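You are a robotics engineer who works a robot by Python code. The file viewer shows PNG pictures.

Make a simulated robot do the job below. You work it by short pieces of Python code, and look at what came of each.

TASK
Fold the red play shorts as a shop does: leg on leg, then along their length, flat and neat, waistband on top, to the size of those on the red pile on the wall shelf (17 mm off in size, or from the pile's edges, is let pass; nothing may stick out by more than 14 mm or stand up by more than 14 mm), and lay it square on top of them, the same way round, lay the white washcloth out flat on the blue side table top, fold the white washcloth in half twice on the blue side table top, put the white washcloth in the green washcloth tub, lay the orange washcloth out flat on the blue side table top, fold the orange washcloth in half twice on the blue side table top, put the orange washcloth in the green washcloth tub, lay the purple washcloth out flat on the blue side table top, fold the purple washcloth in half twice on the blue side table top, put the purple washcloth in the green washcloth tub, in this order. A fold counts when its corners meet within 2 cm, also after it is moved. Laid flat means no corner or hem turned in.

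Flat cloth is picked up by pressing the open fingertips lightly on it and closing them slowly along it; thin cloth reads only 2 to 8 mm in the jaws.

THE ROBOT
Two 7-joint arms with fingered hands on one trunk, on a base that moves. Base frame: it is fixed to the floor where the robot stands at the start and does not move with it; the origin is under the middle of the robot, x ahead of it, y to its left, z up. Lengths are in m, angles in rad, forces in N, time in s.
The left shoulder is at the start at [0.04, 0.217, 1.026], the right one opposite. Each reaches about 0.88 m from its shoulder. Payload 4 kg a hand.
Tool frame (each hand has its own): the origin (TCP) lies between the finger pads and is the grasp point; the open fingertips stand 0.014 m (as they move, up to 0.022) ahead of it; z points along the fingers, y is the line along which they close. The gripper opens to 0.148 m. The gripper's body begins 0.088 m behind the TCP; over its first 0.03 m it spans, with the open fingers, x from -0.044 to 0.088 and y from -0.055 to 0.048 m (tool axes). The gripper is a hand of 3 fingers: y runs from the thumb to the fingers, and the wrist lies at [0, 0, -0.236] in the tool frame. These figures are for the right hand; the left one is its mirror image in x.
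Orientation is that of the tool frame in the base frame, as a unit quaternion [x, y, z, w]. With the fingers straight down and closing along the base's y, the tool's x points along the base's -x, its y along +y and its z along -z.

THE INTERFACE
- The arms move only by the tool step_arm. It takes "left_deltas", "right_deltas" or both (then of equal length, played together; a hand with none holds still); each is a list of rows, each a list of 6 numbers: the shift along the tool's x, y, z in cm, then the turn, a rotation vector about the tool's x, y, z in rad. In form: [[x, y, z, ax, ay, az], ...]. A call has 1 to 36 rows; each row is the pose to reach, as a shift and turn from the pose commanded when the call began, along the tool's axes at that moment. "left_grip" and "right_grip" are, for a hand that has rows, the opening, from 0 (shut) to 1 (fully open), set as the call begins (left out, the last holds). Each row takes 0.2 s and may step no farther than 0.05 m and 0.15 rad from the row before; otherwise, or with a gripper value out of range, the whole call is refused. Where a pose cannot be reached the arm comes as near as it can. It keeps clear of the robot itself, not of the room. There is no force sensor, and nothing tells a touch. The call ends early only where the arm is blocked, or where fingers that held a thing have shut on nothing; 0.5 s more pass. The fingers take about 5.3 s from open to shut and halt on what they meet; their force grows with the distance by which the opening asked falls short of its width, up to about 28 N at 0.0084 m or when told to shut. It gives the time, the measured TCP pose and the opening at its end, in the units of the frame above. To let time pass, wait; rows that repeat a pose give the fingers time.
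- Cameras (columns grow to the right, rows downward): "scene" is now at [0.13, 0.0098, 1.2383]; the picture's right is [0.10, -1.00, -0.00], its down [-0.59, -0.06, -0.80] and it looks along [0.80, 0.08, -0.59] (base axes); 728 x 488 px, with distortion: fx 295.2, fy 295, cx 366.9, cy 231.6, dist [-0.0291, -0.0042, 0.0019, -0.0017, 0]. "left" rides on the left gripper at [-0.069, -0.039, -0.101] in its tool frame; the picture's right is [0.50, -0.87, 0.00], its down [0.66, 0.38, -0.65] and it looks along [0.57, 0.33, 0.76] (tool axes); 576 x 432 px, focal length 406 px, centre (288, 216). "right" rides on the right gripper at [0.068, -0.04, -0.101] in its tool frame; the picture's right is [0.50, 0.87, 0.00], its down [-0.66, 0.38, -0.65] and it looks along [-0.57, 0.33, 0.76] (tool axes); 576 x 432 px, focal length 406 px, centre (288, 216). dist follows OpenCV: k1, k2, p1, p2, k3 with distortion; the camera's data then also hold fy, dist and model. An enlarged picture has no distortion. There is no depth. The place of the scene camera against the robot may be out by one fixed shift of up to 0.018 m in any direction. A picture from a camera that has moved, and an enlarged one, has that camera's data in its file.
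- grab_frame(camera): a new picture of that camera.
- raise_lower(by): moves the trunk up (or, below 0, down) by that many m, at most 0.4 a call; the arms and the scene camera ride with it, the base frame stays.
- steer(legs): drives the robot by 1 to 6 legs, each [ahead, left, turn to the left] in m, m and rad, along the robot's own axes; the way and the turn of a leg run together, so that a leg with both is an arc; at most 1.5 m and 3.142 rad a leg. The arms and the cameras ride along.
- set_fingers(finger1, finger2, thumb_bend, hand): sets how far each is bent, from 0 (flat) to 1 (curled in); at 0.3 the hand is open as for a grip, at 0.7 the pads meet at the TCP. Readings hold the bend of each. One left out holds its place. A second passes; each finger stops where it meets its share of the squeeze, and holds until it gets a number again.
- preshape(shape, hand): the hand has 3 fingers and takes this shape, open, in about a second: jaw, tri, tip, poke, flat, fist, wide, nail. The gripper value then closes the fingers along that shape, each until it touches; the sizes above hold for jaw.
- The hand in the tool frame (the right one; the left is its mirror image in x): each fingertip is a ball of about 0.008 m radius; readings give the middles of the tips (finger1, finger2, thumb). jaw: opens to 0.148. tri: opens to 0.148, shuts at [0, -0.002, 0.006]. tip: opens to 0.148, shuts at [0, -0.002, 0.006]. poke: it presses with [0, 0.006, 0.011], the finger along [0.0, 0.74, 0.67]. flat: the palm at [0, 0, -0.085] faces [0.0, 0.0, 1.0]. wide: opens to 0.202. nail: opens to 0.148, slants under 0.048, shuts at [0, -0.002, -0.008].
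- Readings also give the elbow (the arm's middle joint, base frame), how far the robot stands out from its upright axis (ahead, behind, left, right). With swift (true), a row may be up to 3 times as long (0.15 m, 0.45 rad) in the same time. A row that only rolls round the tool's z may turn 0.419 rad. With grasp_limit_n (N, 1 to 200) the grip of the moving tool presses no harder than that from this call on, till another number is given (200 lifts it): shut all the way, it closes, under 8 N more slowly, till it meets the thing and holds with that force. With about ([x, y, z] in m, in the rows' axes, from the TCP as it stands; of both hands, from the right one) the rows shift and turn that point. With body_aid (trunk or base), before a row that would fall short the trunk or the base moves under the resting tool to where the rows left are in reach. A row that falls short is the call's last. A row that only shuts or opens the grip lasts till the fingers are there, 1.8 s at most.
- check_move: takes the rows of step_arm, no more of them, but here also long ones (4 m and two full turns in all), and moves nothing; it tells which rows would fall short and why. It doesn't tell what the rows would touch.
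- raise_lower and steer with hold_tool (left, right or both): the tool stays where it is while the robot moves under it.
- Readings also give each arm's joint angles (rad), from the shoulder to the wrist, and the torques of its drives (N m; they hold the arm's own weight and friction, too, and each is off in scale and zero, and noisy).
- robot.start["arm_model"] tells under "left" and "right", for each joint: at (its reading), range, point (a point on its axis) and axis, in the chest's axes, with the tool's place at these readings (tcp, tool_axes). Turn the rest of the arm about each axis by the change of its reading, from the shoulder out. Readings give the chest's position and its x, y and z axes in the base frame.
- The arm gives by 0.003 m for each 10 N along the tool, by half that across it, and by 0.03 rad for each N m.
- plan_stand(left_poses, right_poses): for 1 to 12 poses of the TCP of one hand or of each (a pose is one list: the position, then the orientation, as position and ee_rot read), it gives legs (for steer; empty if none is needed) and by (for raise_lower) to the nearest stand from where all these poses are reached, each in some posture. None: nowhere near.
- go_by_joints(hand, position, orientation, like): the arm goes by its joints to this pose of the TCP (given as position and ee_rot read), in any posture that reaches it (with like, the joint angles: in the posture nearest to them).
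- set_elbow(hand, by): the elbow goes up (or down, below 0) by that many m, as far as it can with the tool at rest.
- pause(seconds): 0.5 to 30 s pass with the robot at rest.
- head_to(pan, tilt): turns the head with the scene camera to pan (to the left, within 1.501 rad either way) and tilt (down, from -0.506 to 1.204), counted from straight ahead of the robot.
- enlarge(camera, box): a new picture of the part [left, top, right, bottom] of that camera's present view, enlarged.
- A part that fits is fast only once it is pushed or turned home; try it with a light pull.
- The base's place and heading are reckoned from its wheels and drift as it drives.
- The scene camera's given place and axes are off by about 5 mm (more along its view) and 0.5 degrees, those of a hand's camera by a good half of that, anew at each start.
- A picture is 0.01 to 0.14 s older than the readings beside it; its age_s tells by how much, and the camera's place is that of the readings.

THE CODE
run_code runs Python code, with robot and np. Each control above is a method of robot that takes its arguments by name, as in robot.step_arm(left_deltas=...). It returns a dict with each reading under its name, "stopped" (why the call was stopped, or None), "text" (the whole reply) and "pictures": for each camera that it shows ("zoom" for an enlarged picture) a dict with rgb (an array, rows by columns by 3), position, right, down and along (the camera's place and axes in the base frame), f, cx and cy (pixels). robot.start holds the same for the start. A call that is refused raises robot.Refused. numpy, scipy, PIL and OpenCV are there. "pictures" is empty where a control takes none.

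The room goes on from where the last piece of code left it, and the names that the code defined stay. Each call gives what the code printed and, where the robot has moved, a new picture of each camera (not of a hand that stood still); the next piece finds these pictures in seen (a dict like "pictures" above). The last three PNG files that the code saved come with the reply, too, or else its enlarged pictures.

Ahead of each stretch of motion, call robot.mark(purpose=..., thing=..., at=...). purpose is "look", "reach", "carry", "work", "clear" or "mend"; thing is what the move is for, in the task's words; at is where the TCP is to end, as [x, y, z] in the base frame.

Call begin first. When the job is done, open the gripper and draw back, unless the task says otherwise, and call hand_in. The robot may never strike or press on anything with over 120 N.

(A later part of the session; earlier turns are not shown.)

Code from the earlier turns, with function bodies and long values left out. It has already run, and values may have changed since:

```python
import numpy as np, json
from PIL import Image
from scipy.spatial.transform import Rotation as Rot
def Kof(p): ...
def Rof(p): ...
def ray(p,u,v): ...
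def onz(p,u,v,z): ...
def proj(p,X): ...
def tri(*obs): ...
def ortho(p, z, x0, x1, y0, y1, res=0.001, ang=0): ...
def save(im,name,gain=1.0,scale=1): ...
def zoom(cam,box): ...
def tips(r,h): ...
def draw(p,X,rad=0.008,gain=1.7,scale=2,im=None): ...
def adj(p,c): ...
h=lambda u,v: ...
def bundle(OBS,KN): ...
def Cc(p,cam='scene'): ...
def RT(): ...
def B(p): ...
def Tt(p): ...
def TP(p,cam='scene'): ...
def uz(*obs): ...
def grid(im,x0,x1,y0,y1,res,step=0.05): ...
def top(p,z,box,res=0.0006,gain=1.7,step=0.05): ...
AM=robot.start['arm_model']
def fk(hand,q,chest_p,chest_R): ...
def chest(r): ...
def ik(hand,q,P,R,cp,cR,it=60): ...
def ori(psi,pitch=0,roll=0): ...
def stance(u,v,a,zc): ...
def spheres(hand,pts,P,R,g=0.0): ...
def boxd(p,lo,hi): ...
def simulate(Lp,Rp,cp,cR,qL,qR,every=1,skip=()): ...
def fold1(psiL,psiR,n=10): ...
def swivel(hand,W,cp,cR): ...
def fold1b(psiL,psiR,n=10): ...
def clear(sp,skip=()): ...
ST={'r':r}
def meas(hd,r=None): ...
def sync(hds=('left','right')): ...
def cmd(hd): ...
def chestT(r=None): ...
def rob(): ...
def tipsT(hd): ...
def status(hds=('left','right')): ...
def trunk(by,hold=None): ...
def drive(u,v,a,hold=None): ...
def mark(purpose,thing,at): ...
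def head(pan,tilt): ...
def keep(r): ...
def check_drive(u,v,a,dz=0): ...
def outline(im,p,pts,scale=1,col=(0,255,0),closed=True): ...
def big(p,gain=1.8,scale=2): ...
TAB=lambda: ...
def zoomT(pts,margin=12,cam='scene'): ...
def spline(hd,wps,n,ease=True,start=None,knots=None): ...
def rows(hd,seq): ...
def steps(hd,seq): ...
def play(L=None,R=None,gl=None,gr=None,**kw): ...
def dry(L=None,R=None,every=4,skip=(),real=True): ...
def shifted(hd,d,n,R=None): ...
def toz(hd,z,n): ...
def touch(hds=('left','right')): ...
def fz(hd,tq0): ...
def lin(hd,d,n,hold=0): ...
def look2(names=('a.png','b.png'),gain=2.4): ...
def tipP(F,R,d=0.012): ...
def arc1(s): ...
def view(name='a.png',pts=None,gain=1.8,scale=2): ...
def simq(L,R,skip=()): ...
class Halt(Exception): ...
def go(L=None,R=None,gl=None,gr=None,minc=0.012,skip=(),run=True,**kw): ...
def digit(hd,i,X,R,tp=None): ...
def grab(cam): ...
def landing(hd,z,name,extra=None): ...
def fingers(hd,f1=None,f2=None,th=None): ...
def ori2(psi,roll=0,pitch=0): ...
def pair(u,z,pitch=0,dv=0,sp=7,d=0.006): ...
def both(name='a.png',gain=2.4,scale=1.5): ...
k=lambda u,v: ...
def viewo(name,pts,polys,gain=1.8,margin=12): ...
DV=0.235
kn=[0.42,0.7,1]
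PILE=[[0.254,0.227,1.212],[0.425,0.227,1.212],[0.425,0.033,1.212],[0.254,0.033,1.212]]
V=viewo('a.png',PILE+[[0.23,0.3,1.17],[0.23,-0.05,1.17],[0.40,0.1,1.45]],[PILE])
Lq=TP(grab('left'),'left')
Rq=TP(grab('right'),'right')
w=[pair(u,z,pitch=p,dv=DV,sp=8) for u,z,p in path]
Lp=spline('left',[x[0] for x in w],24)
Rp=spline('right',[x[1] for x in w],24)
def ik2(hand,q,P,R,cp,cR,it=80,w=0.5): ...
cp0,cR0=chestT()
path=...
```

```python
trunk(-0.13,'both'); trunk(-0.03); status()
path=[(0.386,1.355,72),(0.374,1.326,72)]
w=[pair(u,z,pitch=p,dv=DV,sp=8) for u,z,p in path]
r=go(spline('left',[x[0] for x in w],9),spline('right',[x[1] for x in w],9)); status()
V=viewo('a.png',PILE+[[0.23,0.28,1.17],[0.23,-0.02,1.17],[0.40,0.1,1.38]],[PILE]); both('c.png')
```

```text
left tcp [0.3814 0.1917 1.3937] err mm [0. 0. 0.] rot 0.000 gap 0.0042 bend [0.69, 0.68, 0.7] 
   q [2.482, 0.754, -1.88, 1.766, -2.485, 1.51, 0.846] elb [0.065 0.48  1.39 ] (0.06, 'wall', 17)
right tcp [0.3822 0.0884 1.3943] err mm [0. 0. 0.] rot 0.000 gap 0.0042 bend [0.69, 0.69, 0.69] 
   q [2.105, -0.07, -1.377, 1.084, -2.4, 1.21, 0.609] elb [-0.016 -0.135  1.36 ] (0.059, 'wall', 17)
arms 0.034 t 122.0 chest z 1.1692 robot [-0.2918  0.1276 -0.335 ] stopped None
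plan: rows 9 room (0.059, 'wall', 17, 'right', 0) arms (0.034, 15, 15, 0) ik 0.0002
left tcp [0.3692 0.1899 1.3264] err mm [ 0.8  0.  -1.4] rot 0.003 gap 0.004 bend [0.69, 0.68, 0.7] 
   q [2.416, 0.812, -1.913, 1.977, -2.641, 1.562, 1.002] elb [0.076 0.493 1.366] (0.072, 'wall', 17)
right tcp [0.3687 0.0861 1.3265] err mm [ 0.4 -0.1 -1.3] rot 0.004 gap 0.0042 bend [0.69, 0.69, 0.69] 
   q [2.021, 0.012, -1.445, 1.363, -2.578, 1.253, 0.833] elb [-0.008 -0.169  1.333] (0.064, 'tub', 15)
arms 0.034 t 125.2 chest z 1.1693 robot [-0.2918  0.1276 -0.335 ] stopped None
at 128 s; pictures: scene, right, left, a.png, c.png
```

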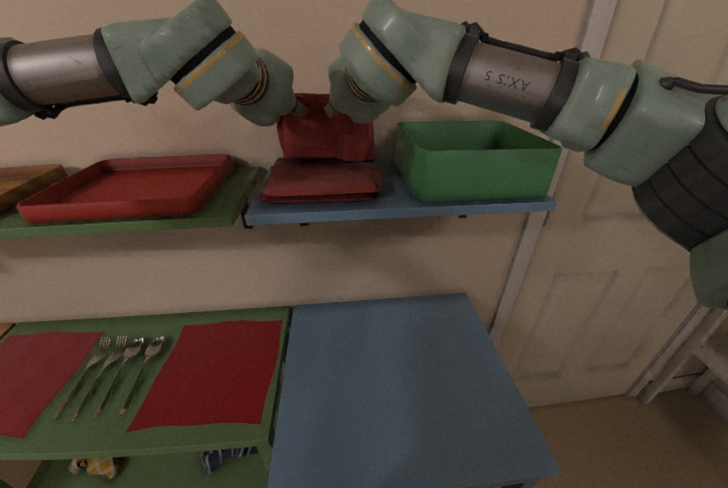

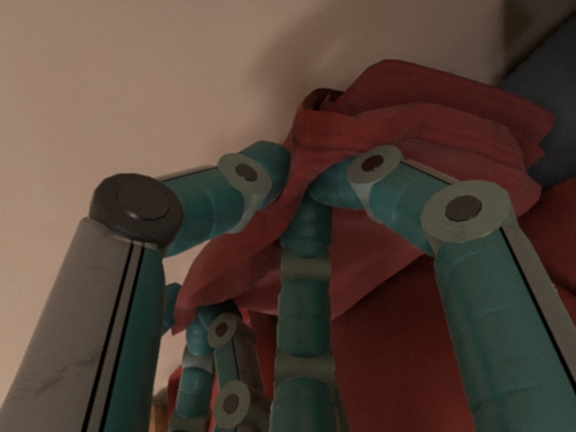

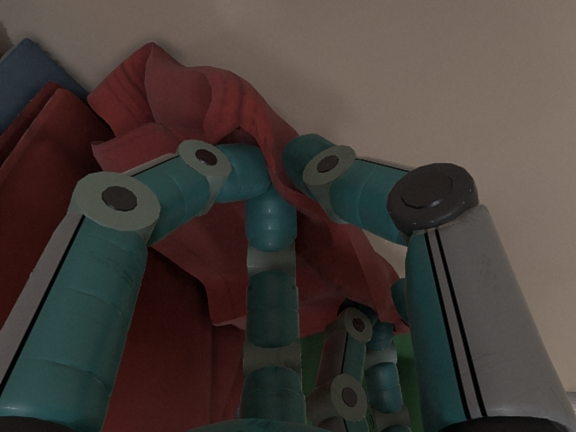

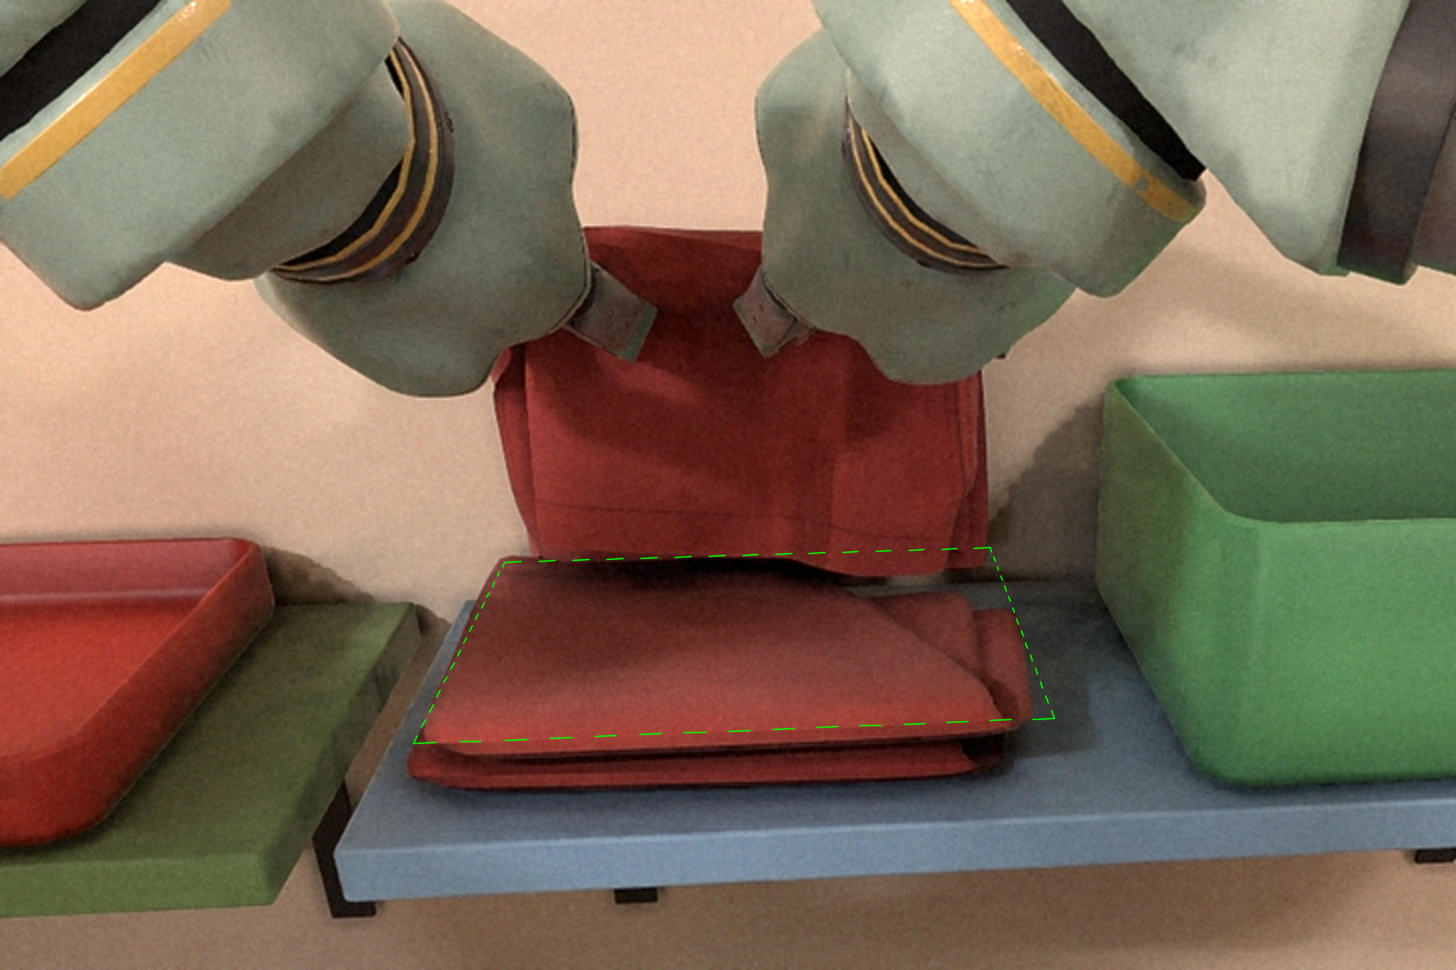

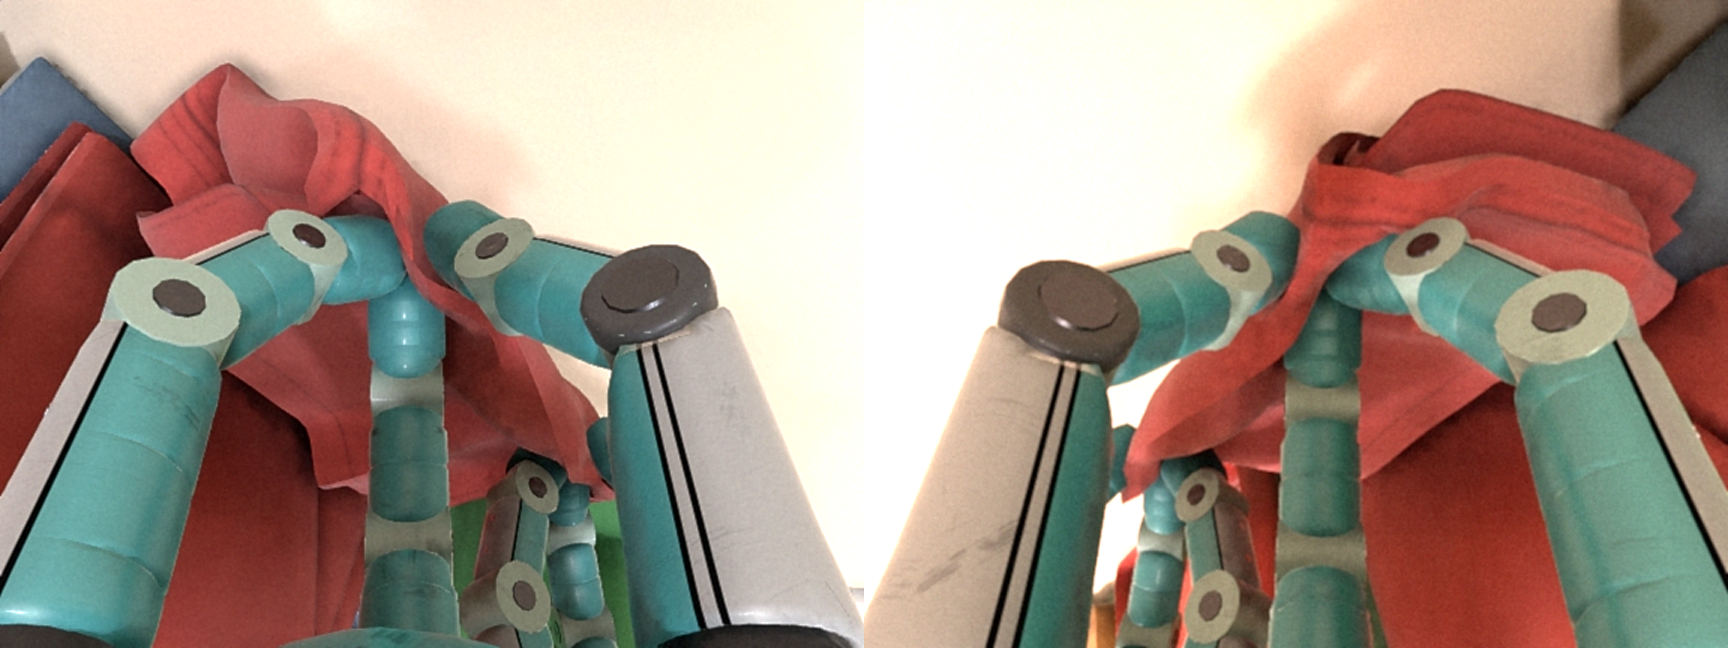

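```python
path=[(0.362,1.311,72),(0.338,1.298,70),(0.308,1.274,66),(0.287,1.248,61)]
w=[pair(u,z,pitch=p,dv=DV,sp=8) for u,z,p in path]
r=go(spline('left',[x[0] for x in w],15),spline('right',[x[1] for x in w],15)); status()
V=viewo('a.png',PILE+[[0.23,0.28,1.17],[0.23,-0.02,1.17],[0.40,0.1,1.30]],[PILE]); both('c.png')
```

```text
plan: rows 15 room (0.038, 'tub', 18, 'right', 14) arms (0.034, 15, 15, 0) ik 0.0002
left tcp [0.2829 0.1898 1.2491] err mm [ 1.1 -0.1 -1.8] rot 0.003 gap 0.004 bend [0.69, 0.68, 0.7] 
   q [2.447, 0.84, -1.906, 2.262, -2.532, 1.747, 1.129] elb [0.068 0.504 1.367] (0.039, 'shelf', 17)
right tcp [0.2825 0.0853 1.2495] err mm [ 0.7 -0.9 -1.4] rot 0.006 gap 0.004 bend [0.69, 0.69, 0.69] 
   q [2.026, 0.119, -1.475, 1.737, -2.545, 1.48, 0.962] elb [-0.021 -0.206  1.334] (0.037, 'tub', 18)
arms 0.035 t 135.3 chest z 1.1694 robot [-0.2918  0.1276 -0.335 ] stopped None
at 135 s; pictures: scene, right, left, a.png, c.png
```

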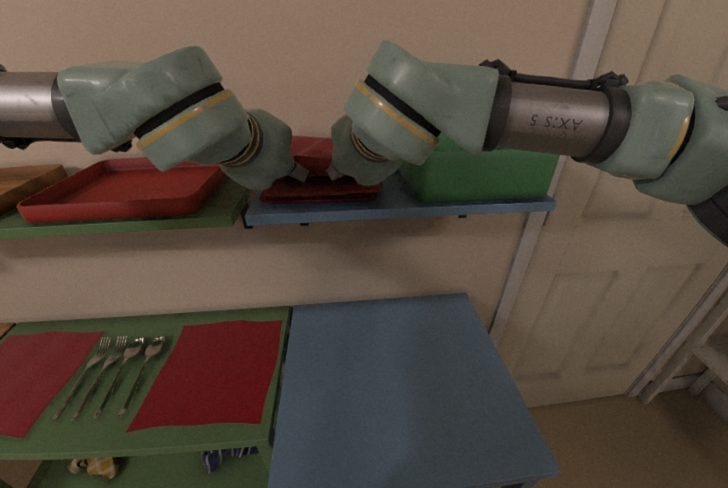

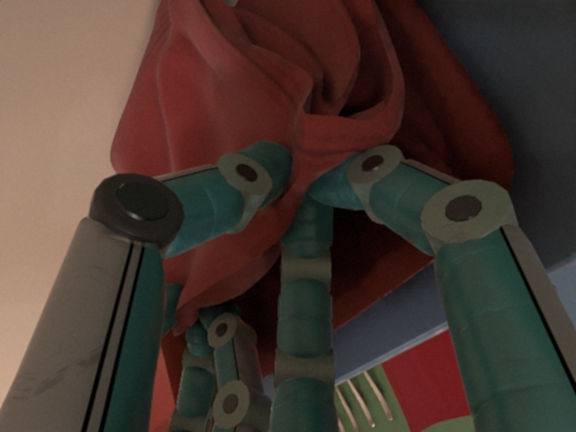

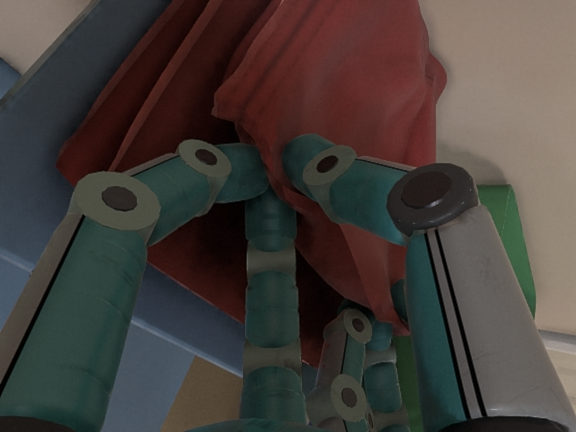

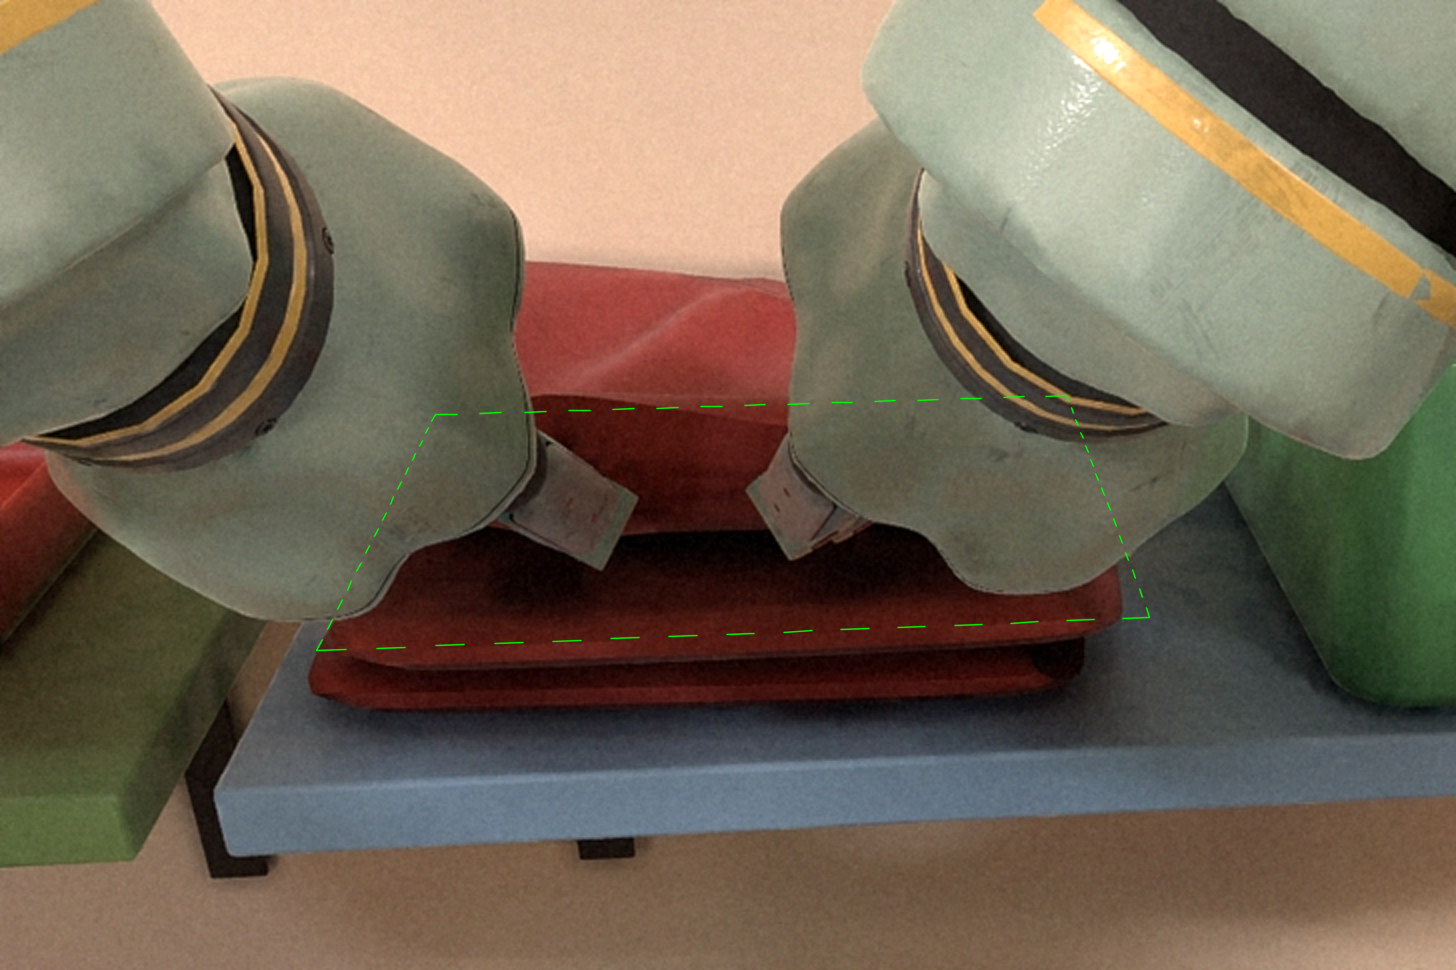

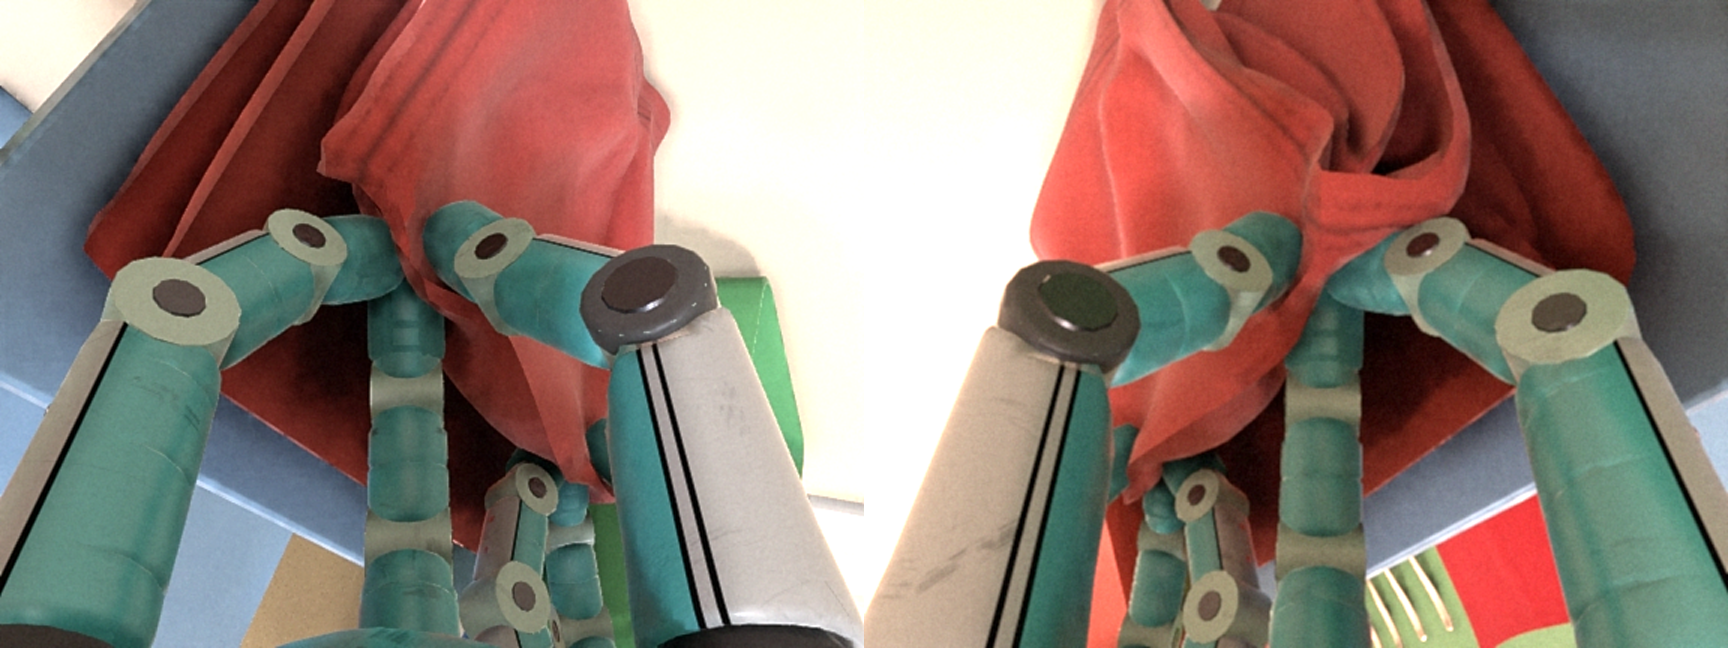

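```python
w=[pair(0.268,1.237,pitch=58,dv=DV,sp=8)]
r=go(spline('left',[x[0] for x in w],6),spline('right',[x[1] for x in w],6)); status()
V=viewo('a.png',PILE+[[0.23,0.28,1.17],[0.23,-0.02,1.17],[0.40,0.1,1.30]],[PILE]); both('c.png')
```

```text
plan: rows 6 room (0.031, 'shelf', 17, 'left', 5) arms (0.034, 15, 15, 0) ik 0.0001
left tcp [0.2638 0.1901 1.2393] err mm [ 0.9  0.3 -0.8] rot 0.002 gap 0.004 bend [0.69, 0.68, 0.7] 
   q [2.454, 0.84, -1.883, 2.299, -2.478, 1.78, 1.14] elb [0.066 0.504 1.369] (0.03, 'shelf', 17)
right tcp [0.2636 0.086  1.2394] err mm [ 0.7 -0.2 -0.7] rot 0.006 gap 0.004 bend [0.69, 0.69, 0.69] 
   q [2.039, 0.127, -1.471, 1.785, -2.508, 1.522, 0.969] elb [-0.024 -0.208  1.339] (0.03, 'shelf', 17)
arms 0.034 t 136.9 chest z 1.1694 robot [-0.2918  0.1276 -0.335 ] stopped None
at 138 s; pictures: scene, right, left, a.png, c.png
```

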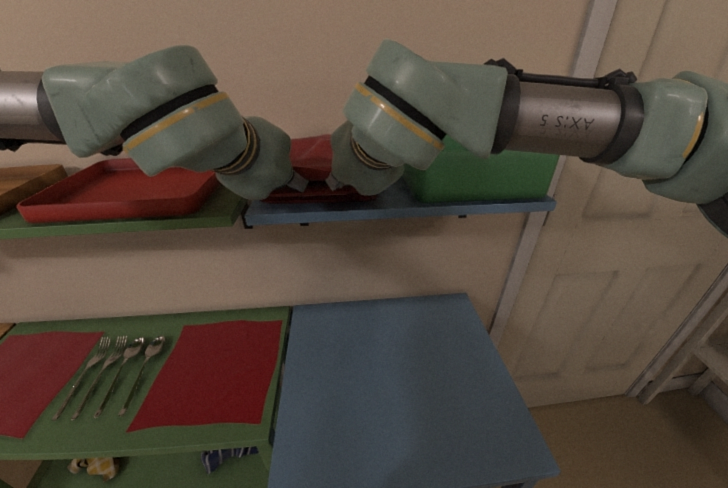

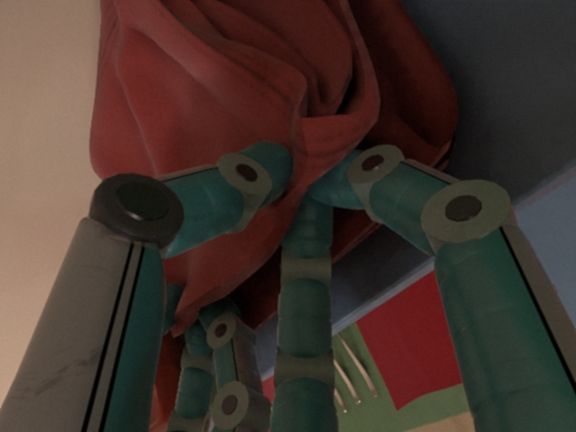

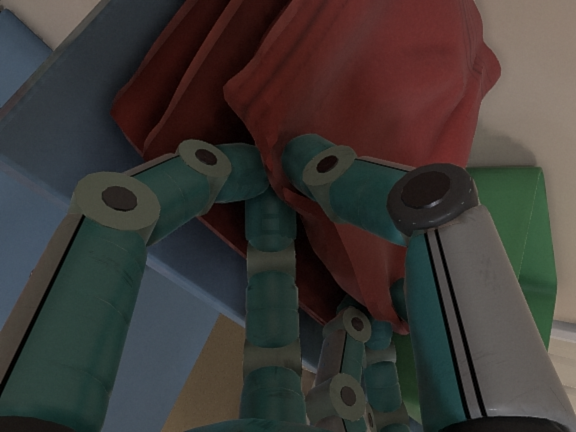

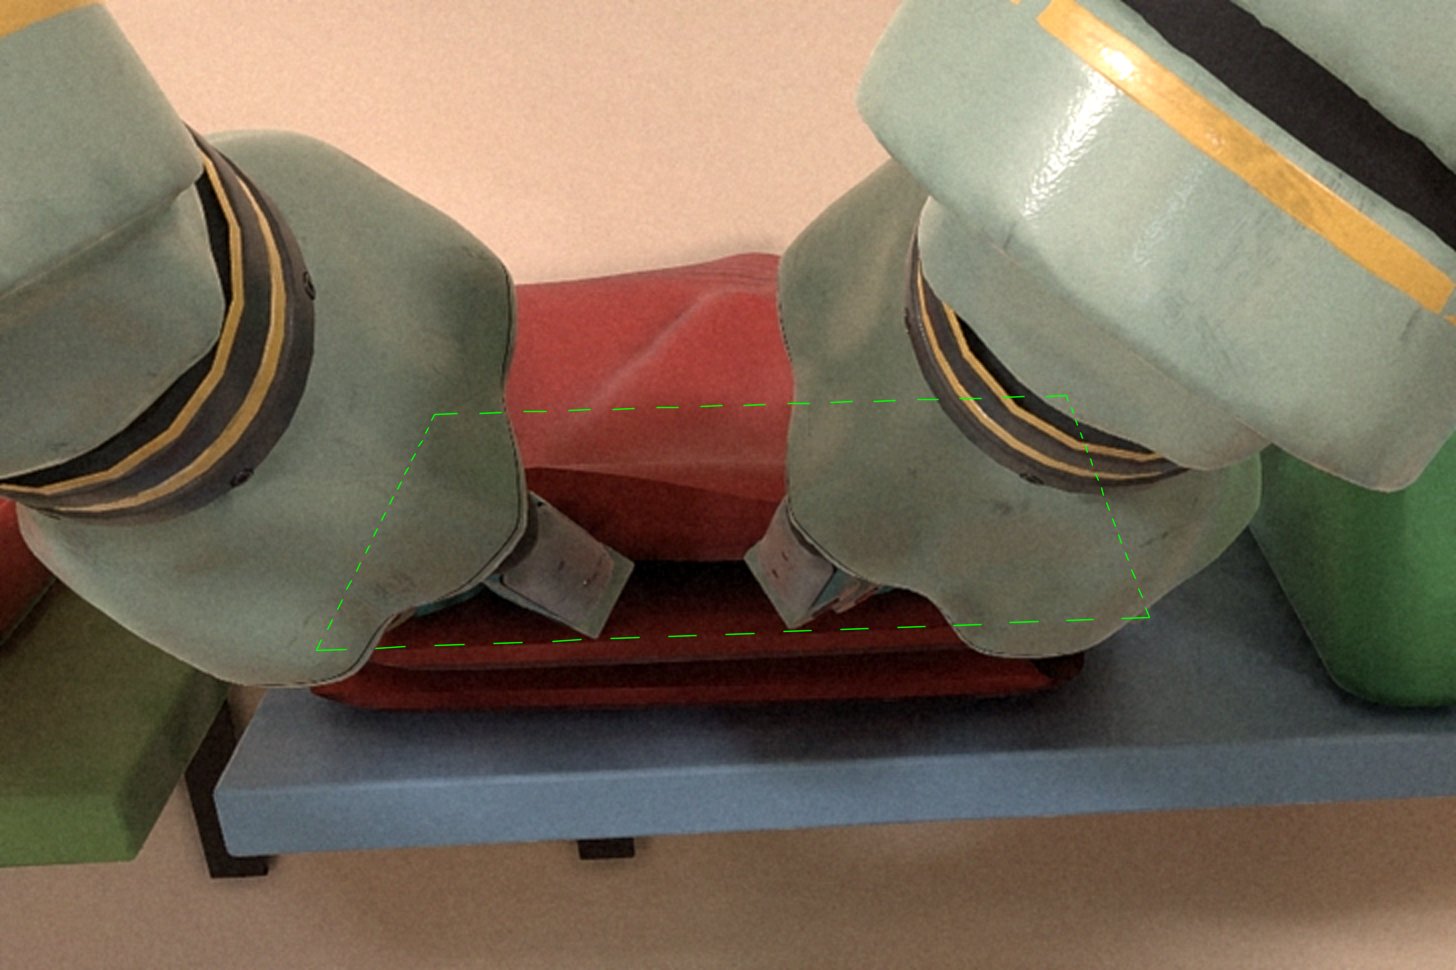

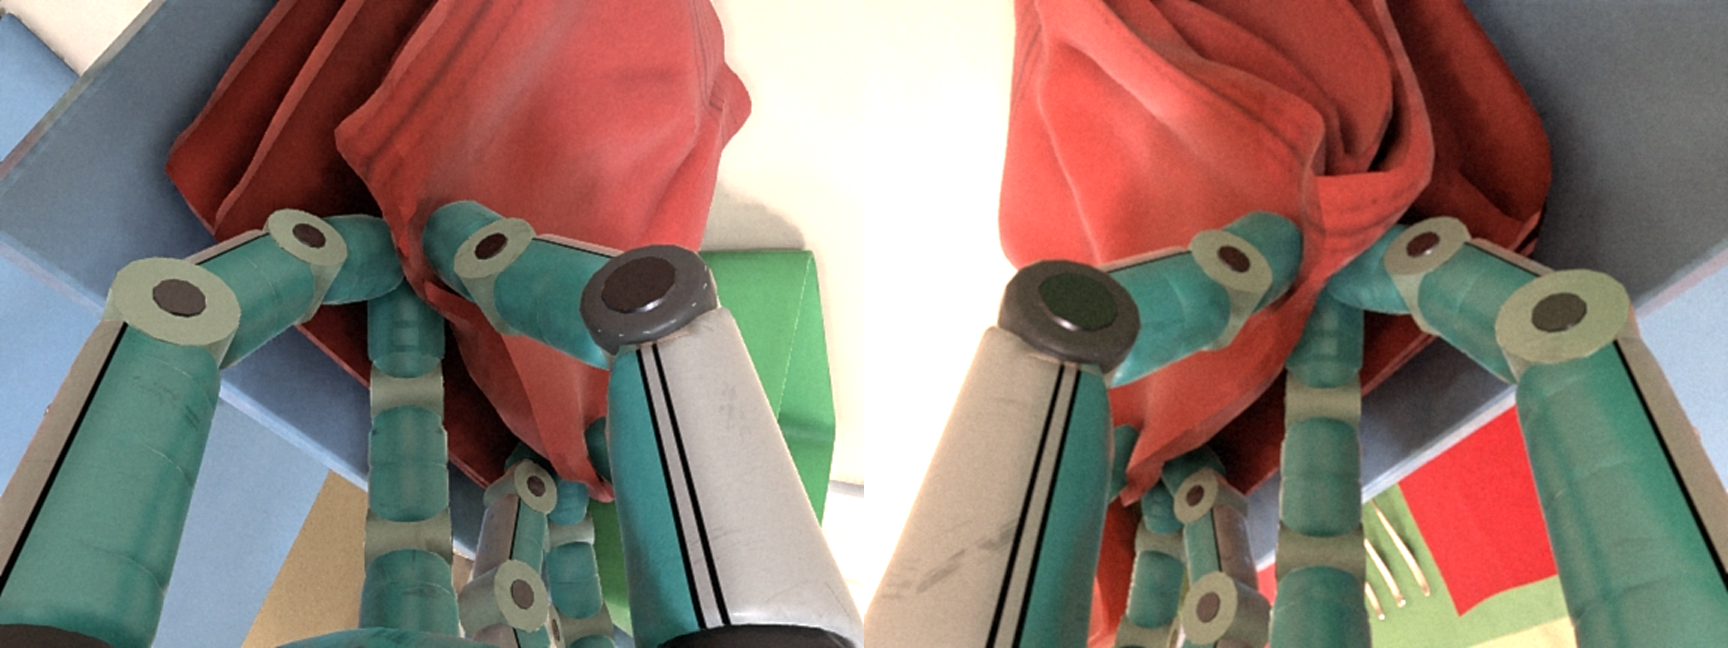

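```python
Lq=TP(grab('left'),'left'); Rq=TP(grab('right'),'right')
print('bump',tri((V,*h(760,254)),(Lq,*k(750,100))))
print('ridge top',tri((V,*h(722,288)),(Rq,*k(178,95))))
print('fold corner R sil',[(lambda o,d:o+d*(vv-o[1])/d[1])(*ray(Rq,*k(140,240))) for vv in(0.19,0.21,0.225)])
print('crotch corner',[(lambda o,d:o+d*(vv-o[1])/d[1])(*ray(Lq,*k(335,130))) for vv in(0.21,0.22,0.23)])
print('far sil left',[(lambda o,d:o+d*(uu-o[0])/d[0])(*ray(V,*h(520,285))) for uu in(0.38,0.40,0.42,0.44)])
im=big(Lq,2.4); im=outline(im,Lq,PILE,2); Image.fromarray(im).save('a.png')
im=big(Rq,2.4); im=outline(im,Rq,PILE,2); Image.fromarray(im).save('b.png')
```

```text
bump (array([0.3939, 0.1237, 1.2689]), [0.0039, 0.0039])
ridge top (array([0.3787, 0.1344, 1.2592]), [0.0005, 0.0005])
fold corner R sil [array([0.365 , 0.19  , 1.2638]), array([0.3821, 0.21  , 1.2572]), array([0.3949, 0.225 , 1.2523])]
crotch corner [array([0.2964, 0.21  , 1.2093]), array([0.2818, 0.22  , 1.2284]), array([0.2673, 0.23  , 1.2475])]
far sil left [array([0.38  , 0.1892, 1.2615]), array([0.4   , 0.1923, 1.2564]), array([0.42  , 0.1953, 1.2513]), array([0.44  , 0.1984, 1.2463])]
at 138 s; pictures: a.png, b.png
```

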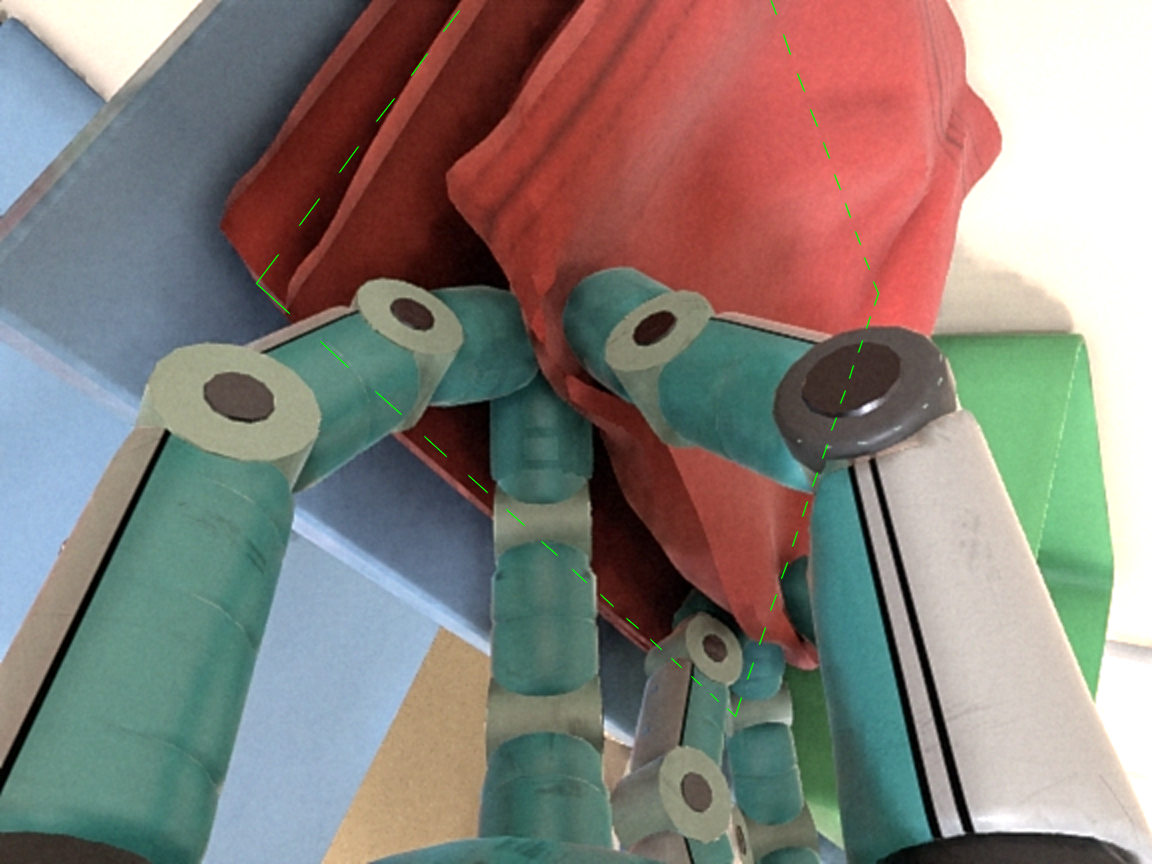

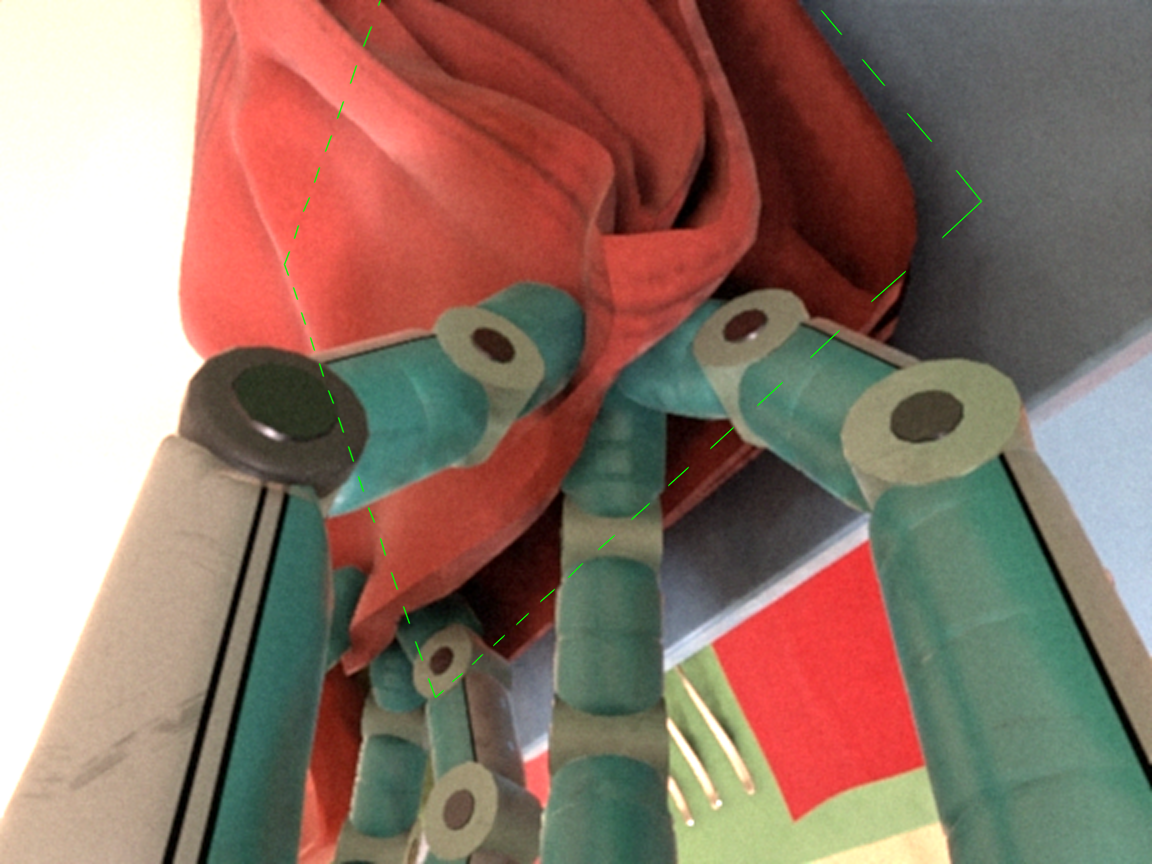

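```python
mark('clear','red play shorts',[0.2,0.0,1.33])
fingers('left',th=0.58); fingers('right',th=0.58)
w=[pair(0.243,1.234,pitch=58,dv=DV,sp=8),pair(0.215,1.245,pitch=55,dv=DV,sp=8)]
Lw=[x[0] for x in w]+[([0.225,0.285,1.345],ori2(180,-14,42))]; Rw=[x[1] for x in w]+[([0.225,-0.005,1.355],ori2(180,14,42))]
kn=[0.25,0.45,1]
r=go(spline('left',Lw,16,knots=kn),spline('right',Rw,16,knots=kn)); status()
V=viewo('a.png',PILE+[[0.23,0.28,1.17],[0.23,-0.02,1.17],[0.40,0.1,1.30]],[PILE]); both('c.png')
```

```text
plan: rows 16 room (0.028, 'shelf', 17, 'left', 2) arms (0.034, 15, 15, 0) ik 0.0002
left tcp [0.2258 0.2853 1.3442] err mm [ 0.8  0.3 -0.8] rot 0.003 gap 0.0211 bend [0.7, 0.7, 0.57] 
   q [2.677, 1.019, -1.738, 1.902, -2.007, 1.983, 0.469] elb [0.01  0.569 1.361] (0.139, 'shelf', 17)
right tcp [ 0.2258 -0.0052  1.3545] err mm [ 0.8 -0.2 -0.5] rot 0.008 gap 0.0211 bend [0.7, 0.7, 0.57] 
   q [2.19, 0.286, -1.304, 1.407, -1.939, 1.689, 0.332] elb [-0.08  -0.251  1.385] (0.064, 'tub', 17)
arms 0.244 t 144.1 chest z 1.1694 robot [-0.2919  0.1276 -0.335 ] stopped None
at 144 s; pictures: scene, right, left, a.png, c.png
```

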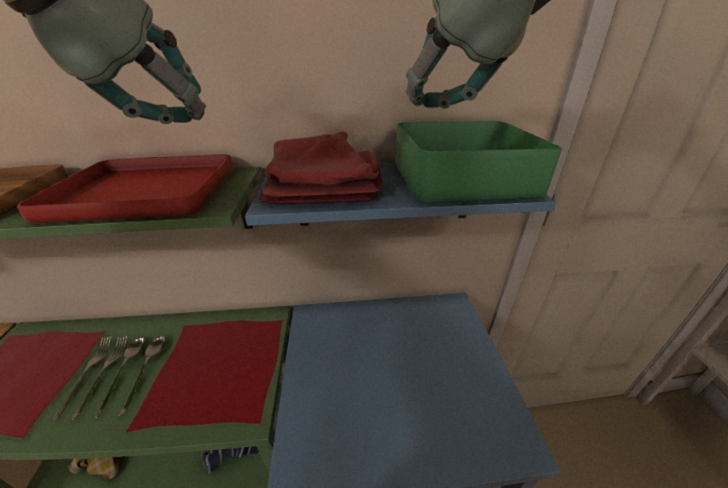

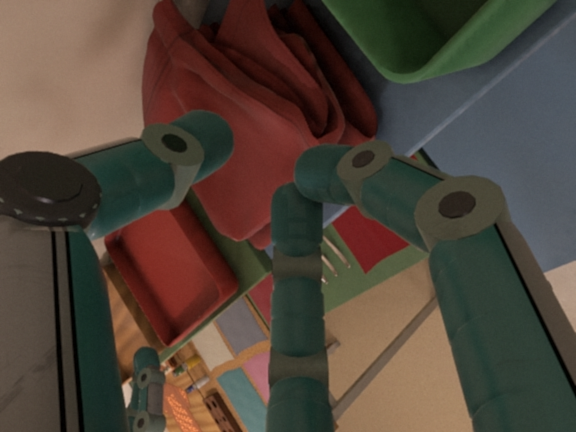

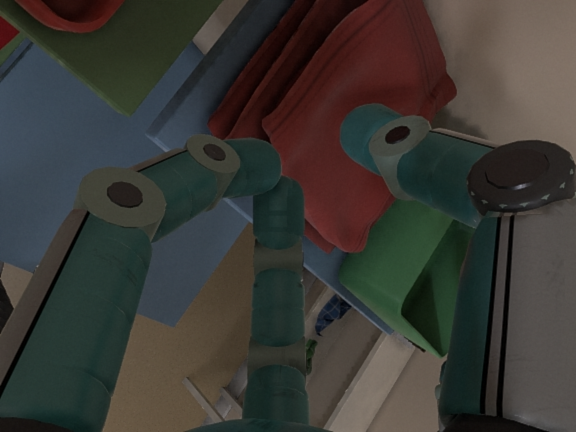

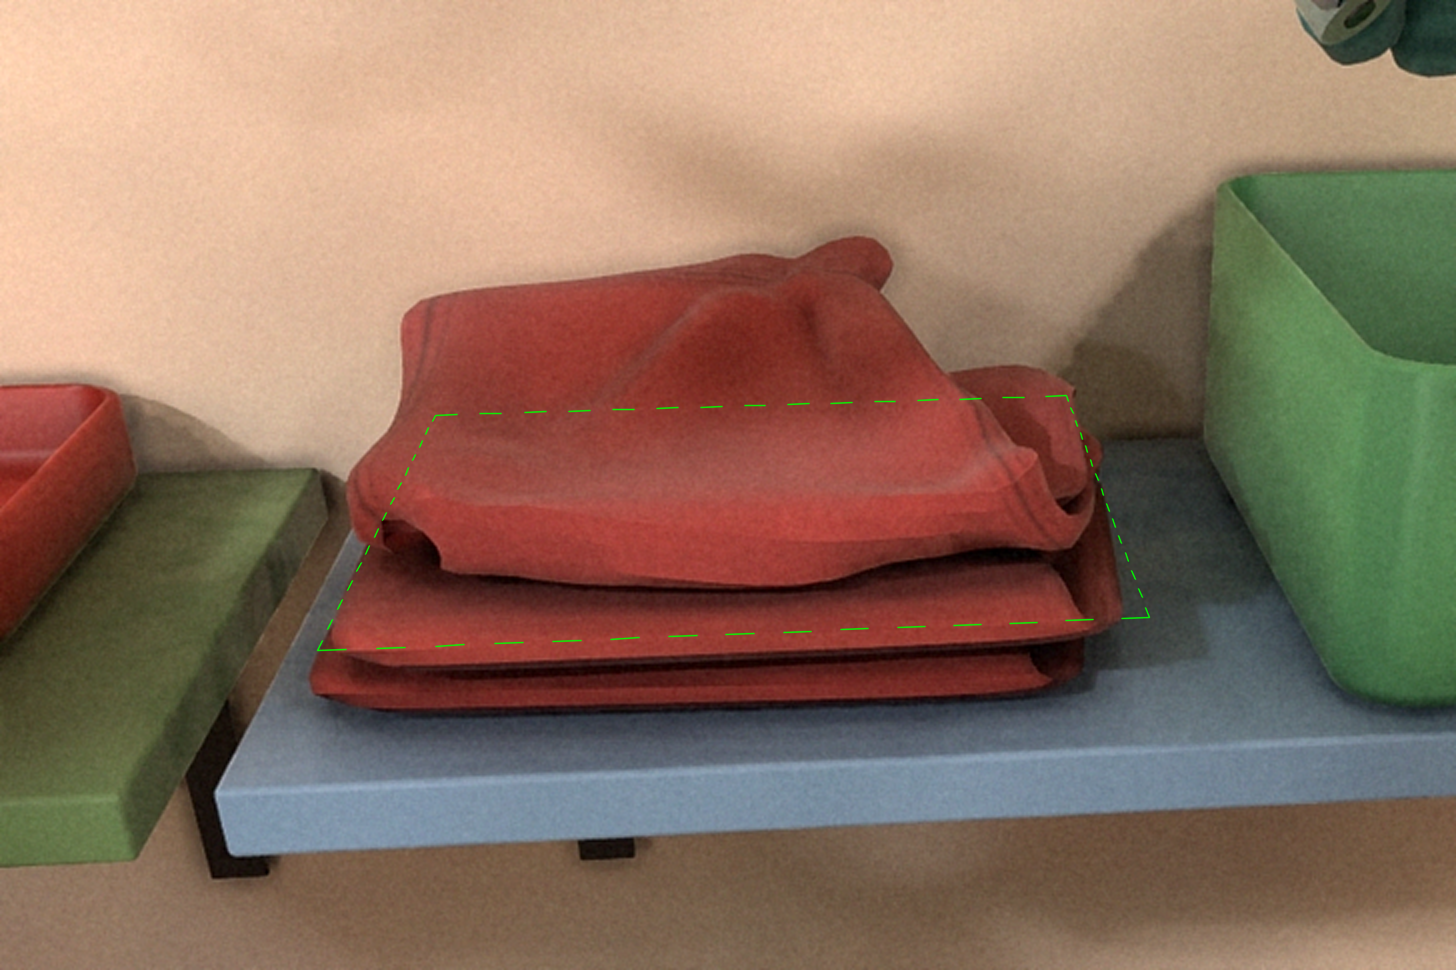

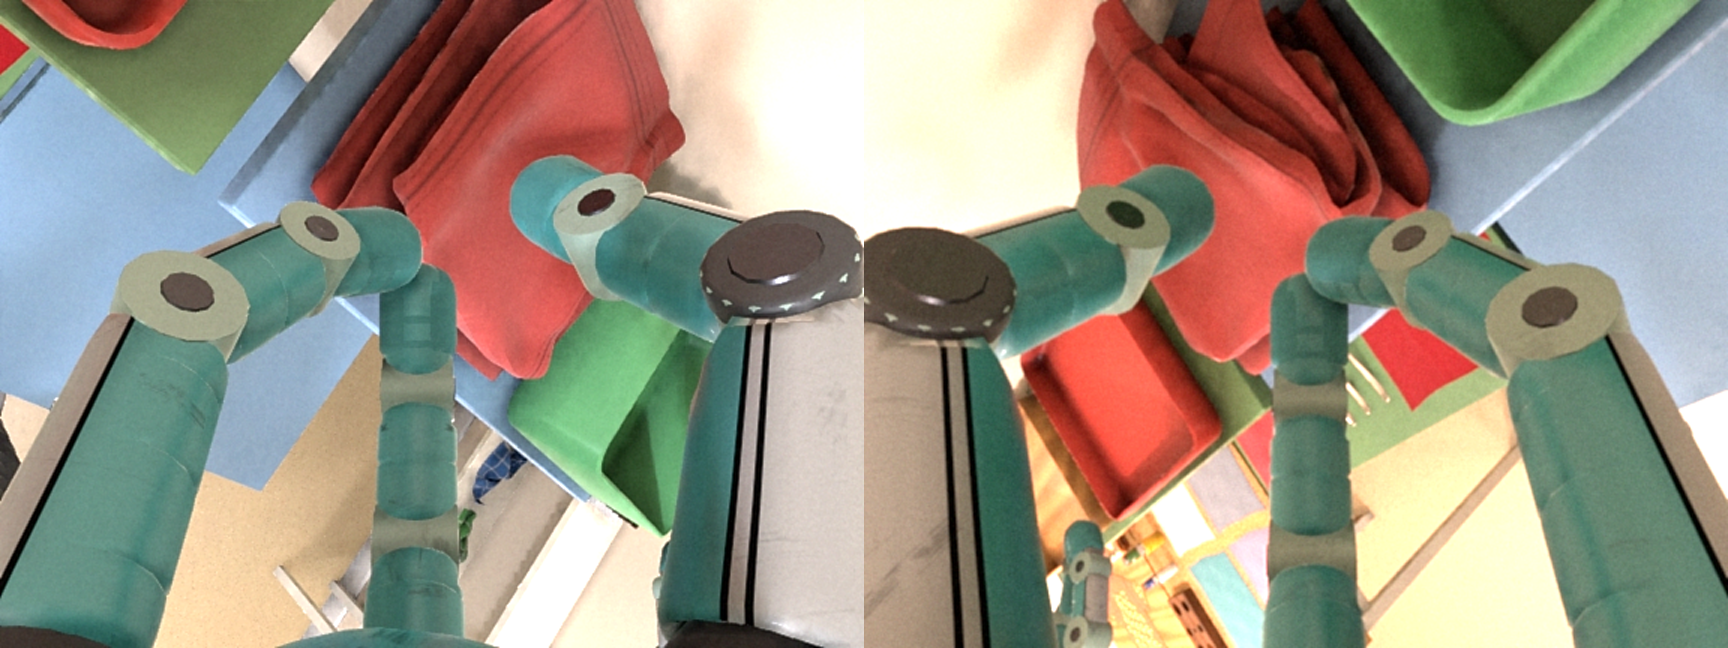

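```python
Va=V; La=TP(grab('left'),'left'); Ra=TP(grab('right'),'right')
zr=zoom('right',[120,0,420,225]); Image.fromarray(big(zr,2.4,2)).save('b.png')
mark('look','red play shorts',cmd('right')[0]+[0,0,0.1])
trunk(0.155); status()
V=viewo('a.png',PILE+[[0.23,0.26,1.17],[0.23,0.0,1.17],[0.43,0.1,1.29]],[PILE]); both('c.png')
```

```text
left tcp [0.2265 0.285  1.4984] err mm [0. 0. 0.] rot 0.000 gap 0.0211 bend [0.7, 0.7, 0.57] 
   q [2.681, 1.021, -1.745, 1.908, -2.005, 1.976, 0.476] elb [0.01  0.57  1.516] (0.21, 'wall', 17)
right tcp [ 0.2262 -0.0051  1.5082] err mm [0. 0. 0.] rot 0.000 gap 0.0211 bend [0.7, 0.7, 0.57] 
   q [2.194, 0.29, -1.312, 1.415, -1.932, 1.679, 0.342] elb [-0.081 -0.252  1.542] (0.21, 'wall', 17)
arms 0.243 t 146.6 chest z 1.325 robot [-0.2919  0.1276 -0.335 ] stopped None
at 147 s; pictures: scene, right, left, b.png, a.png, c.png
```

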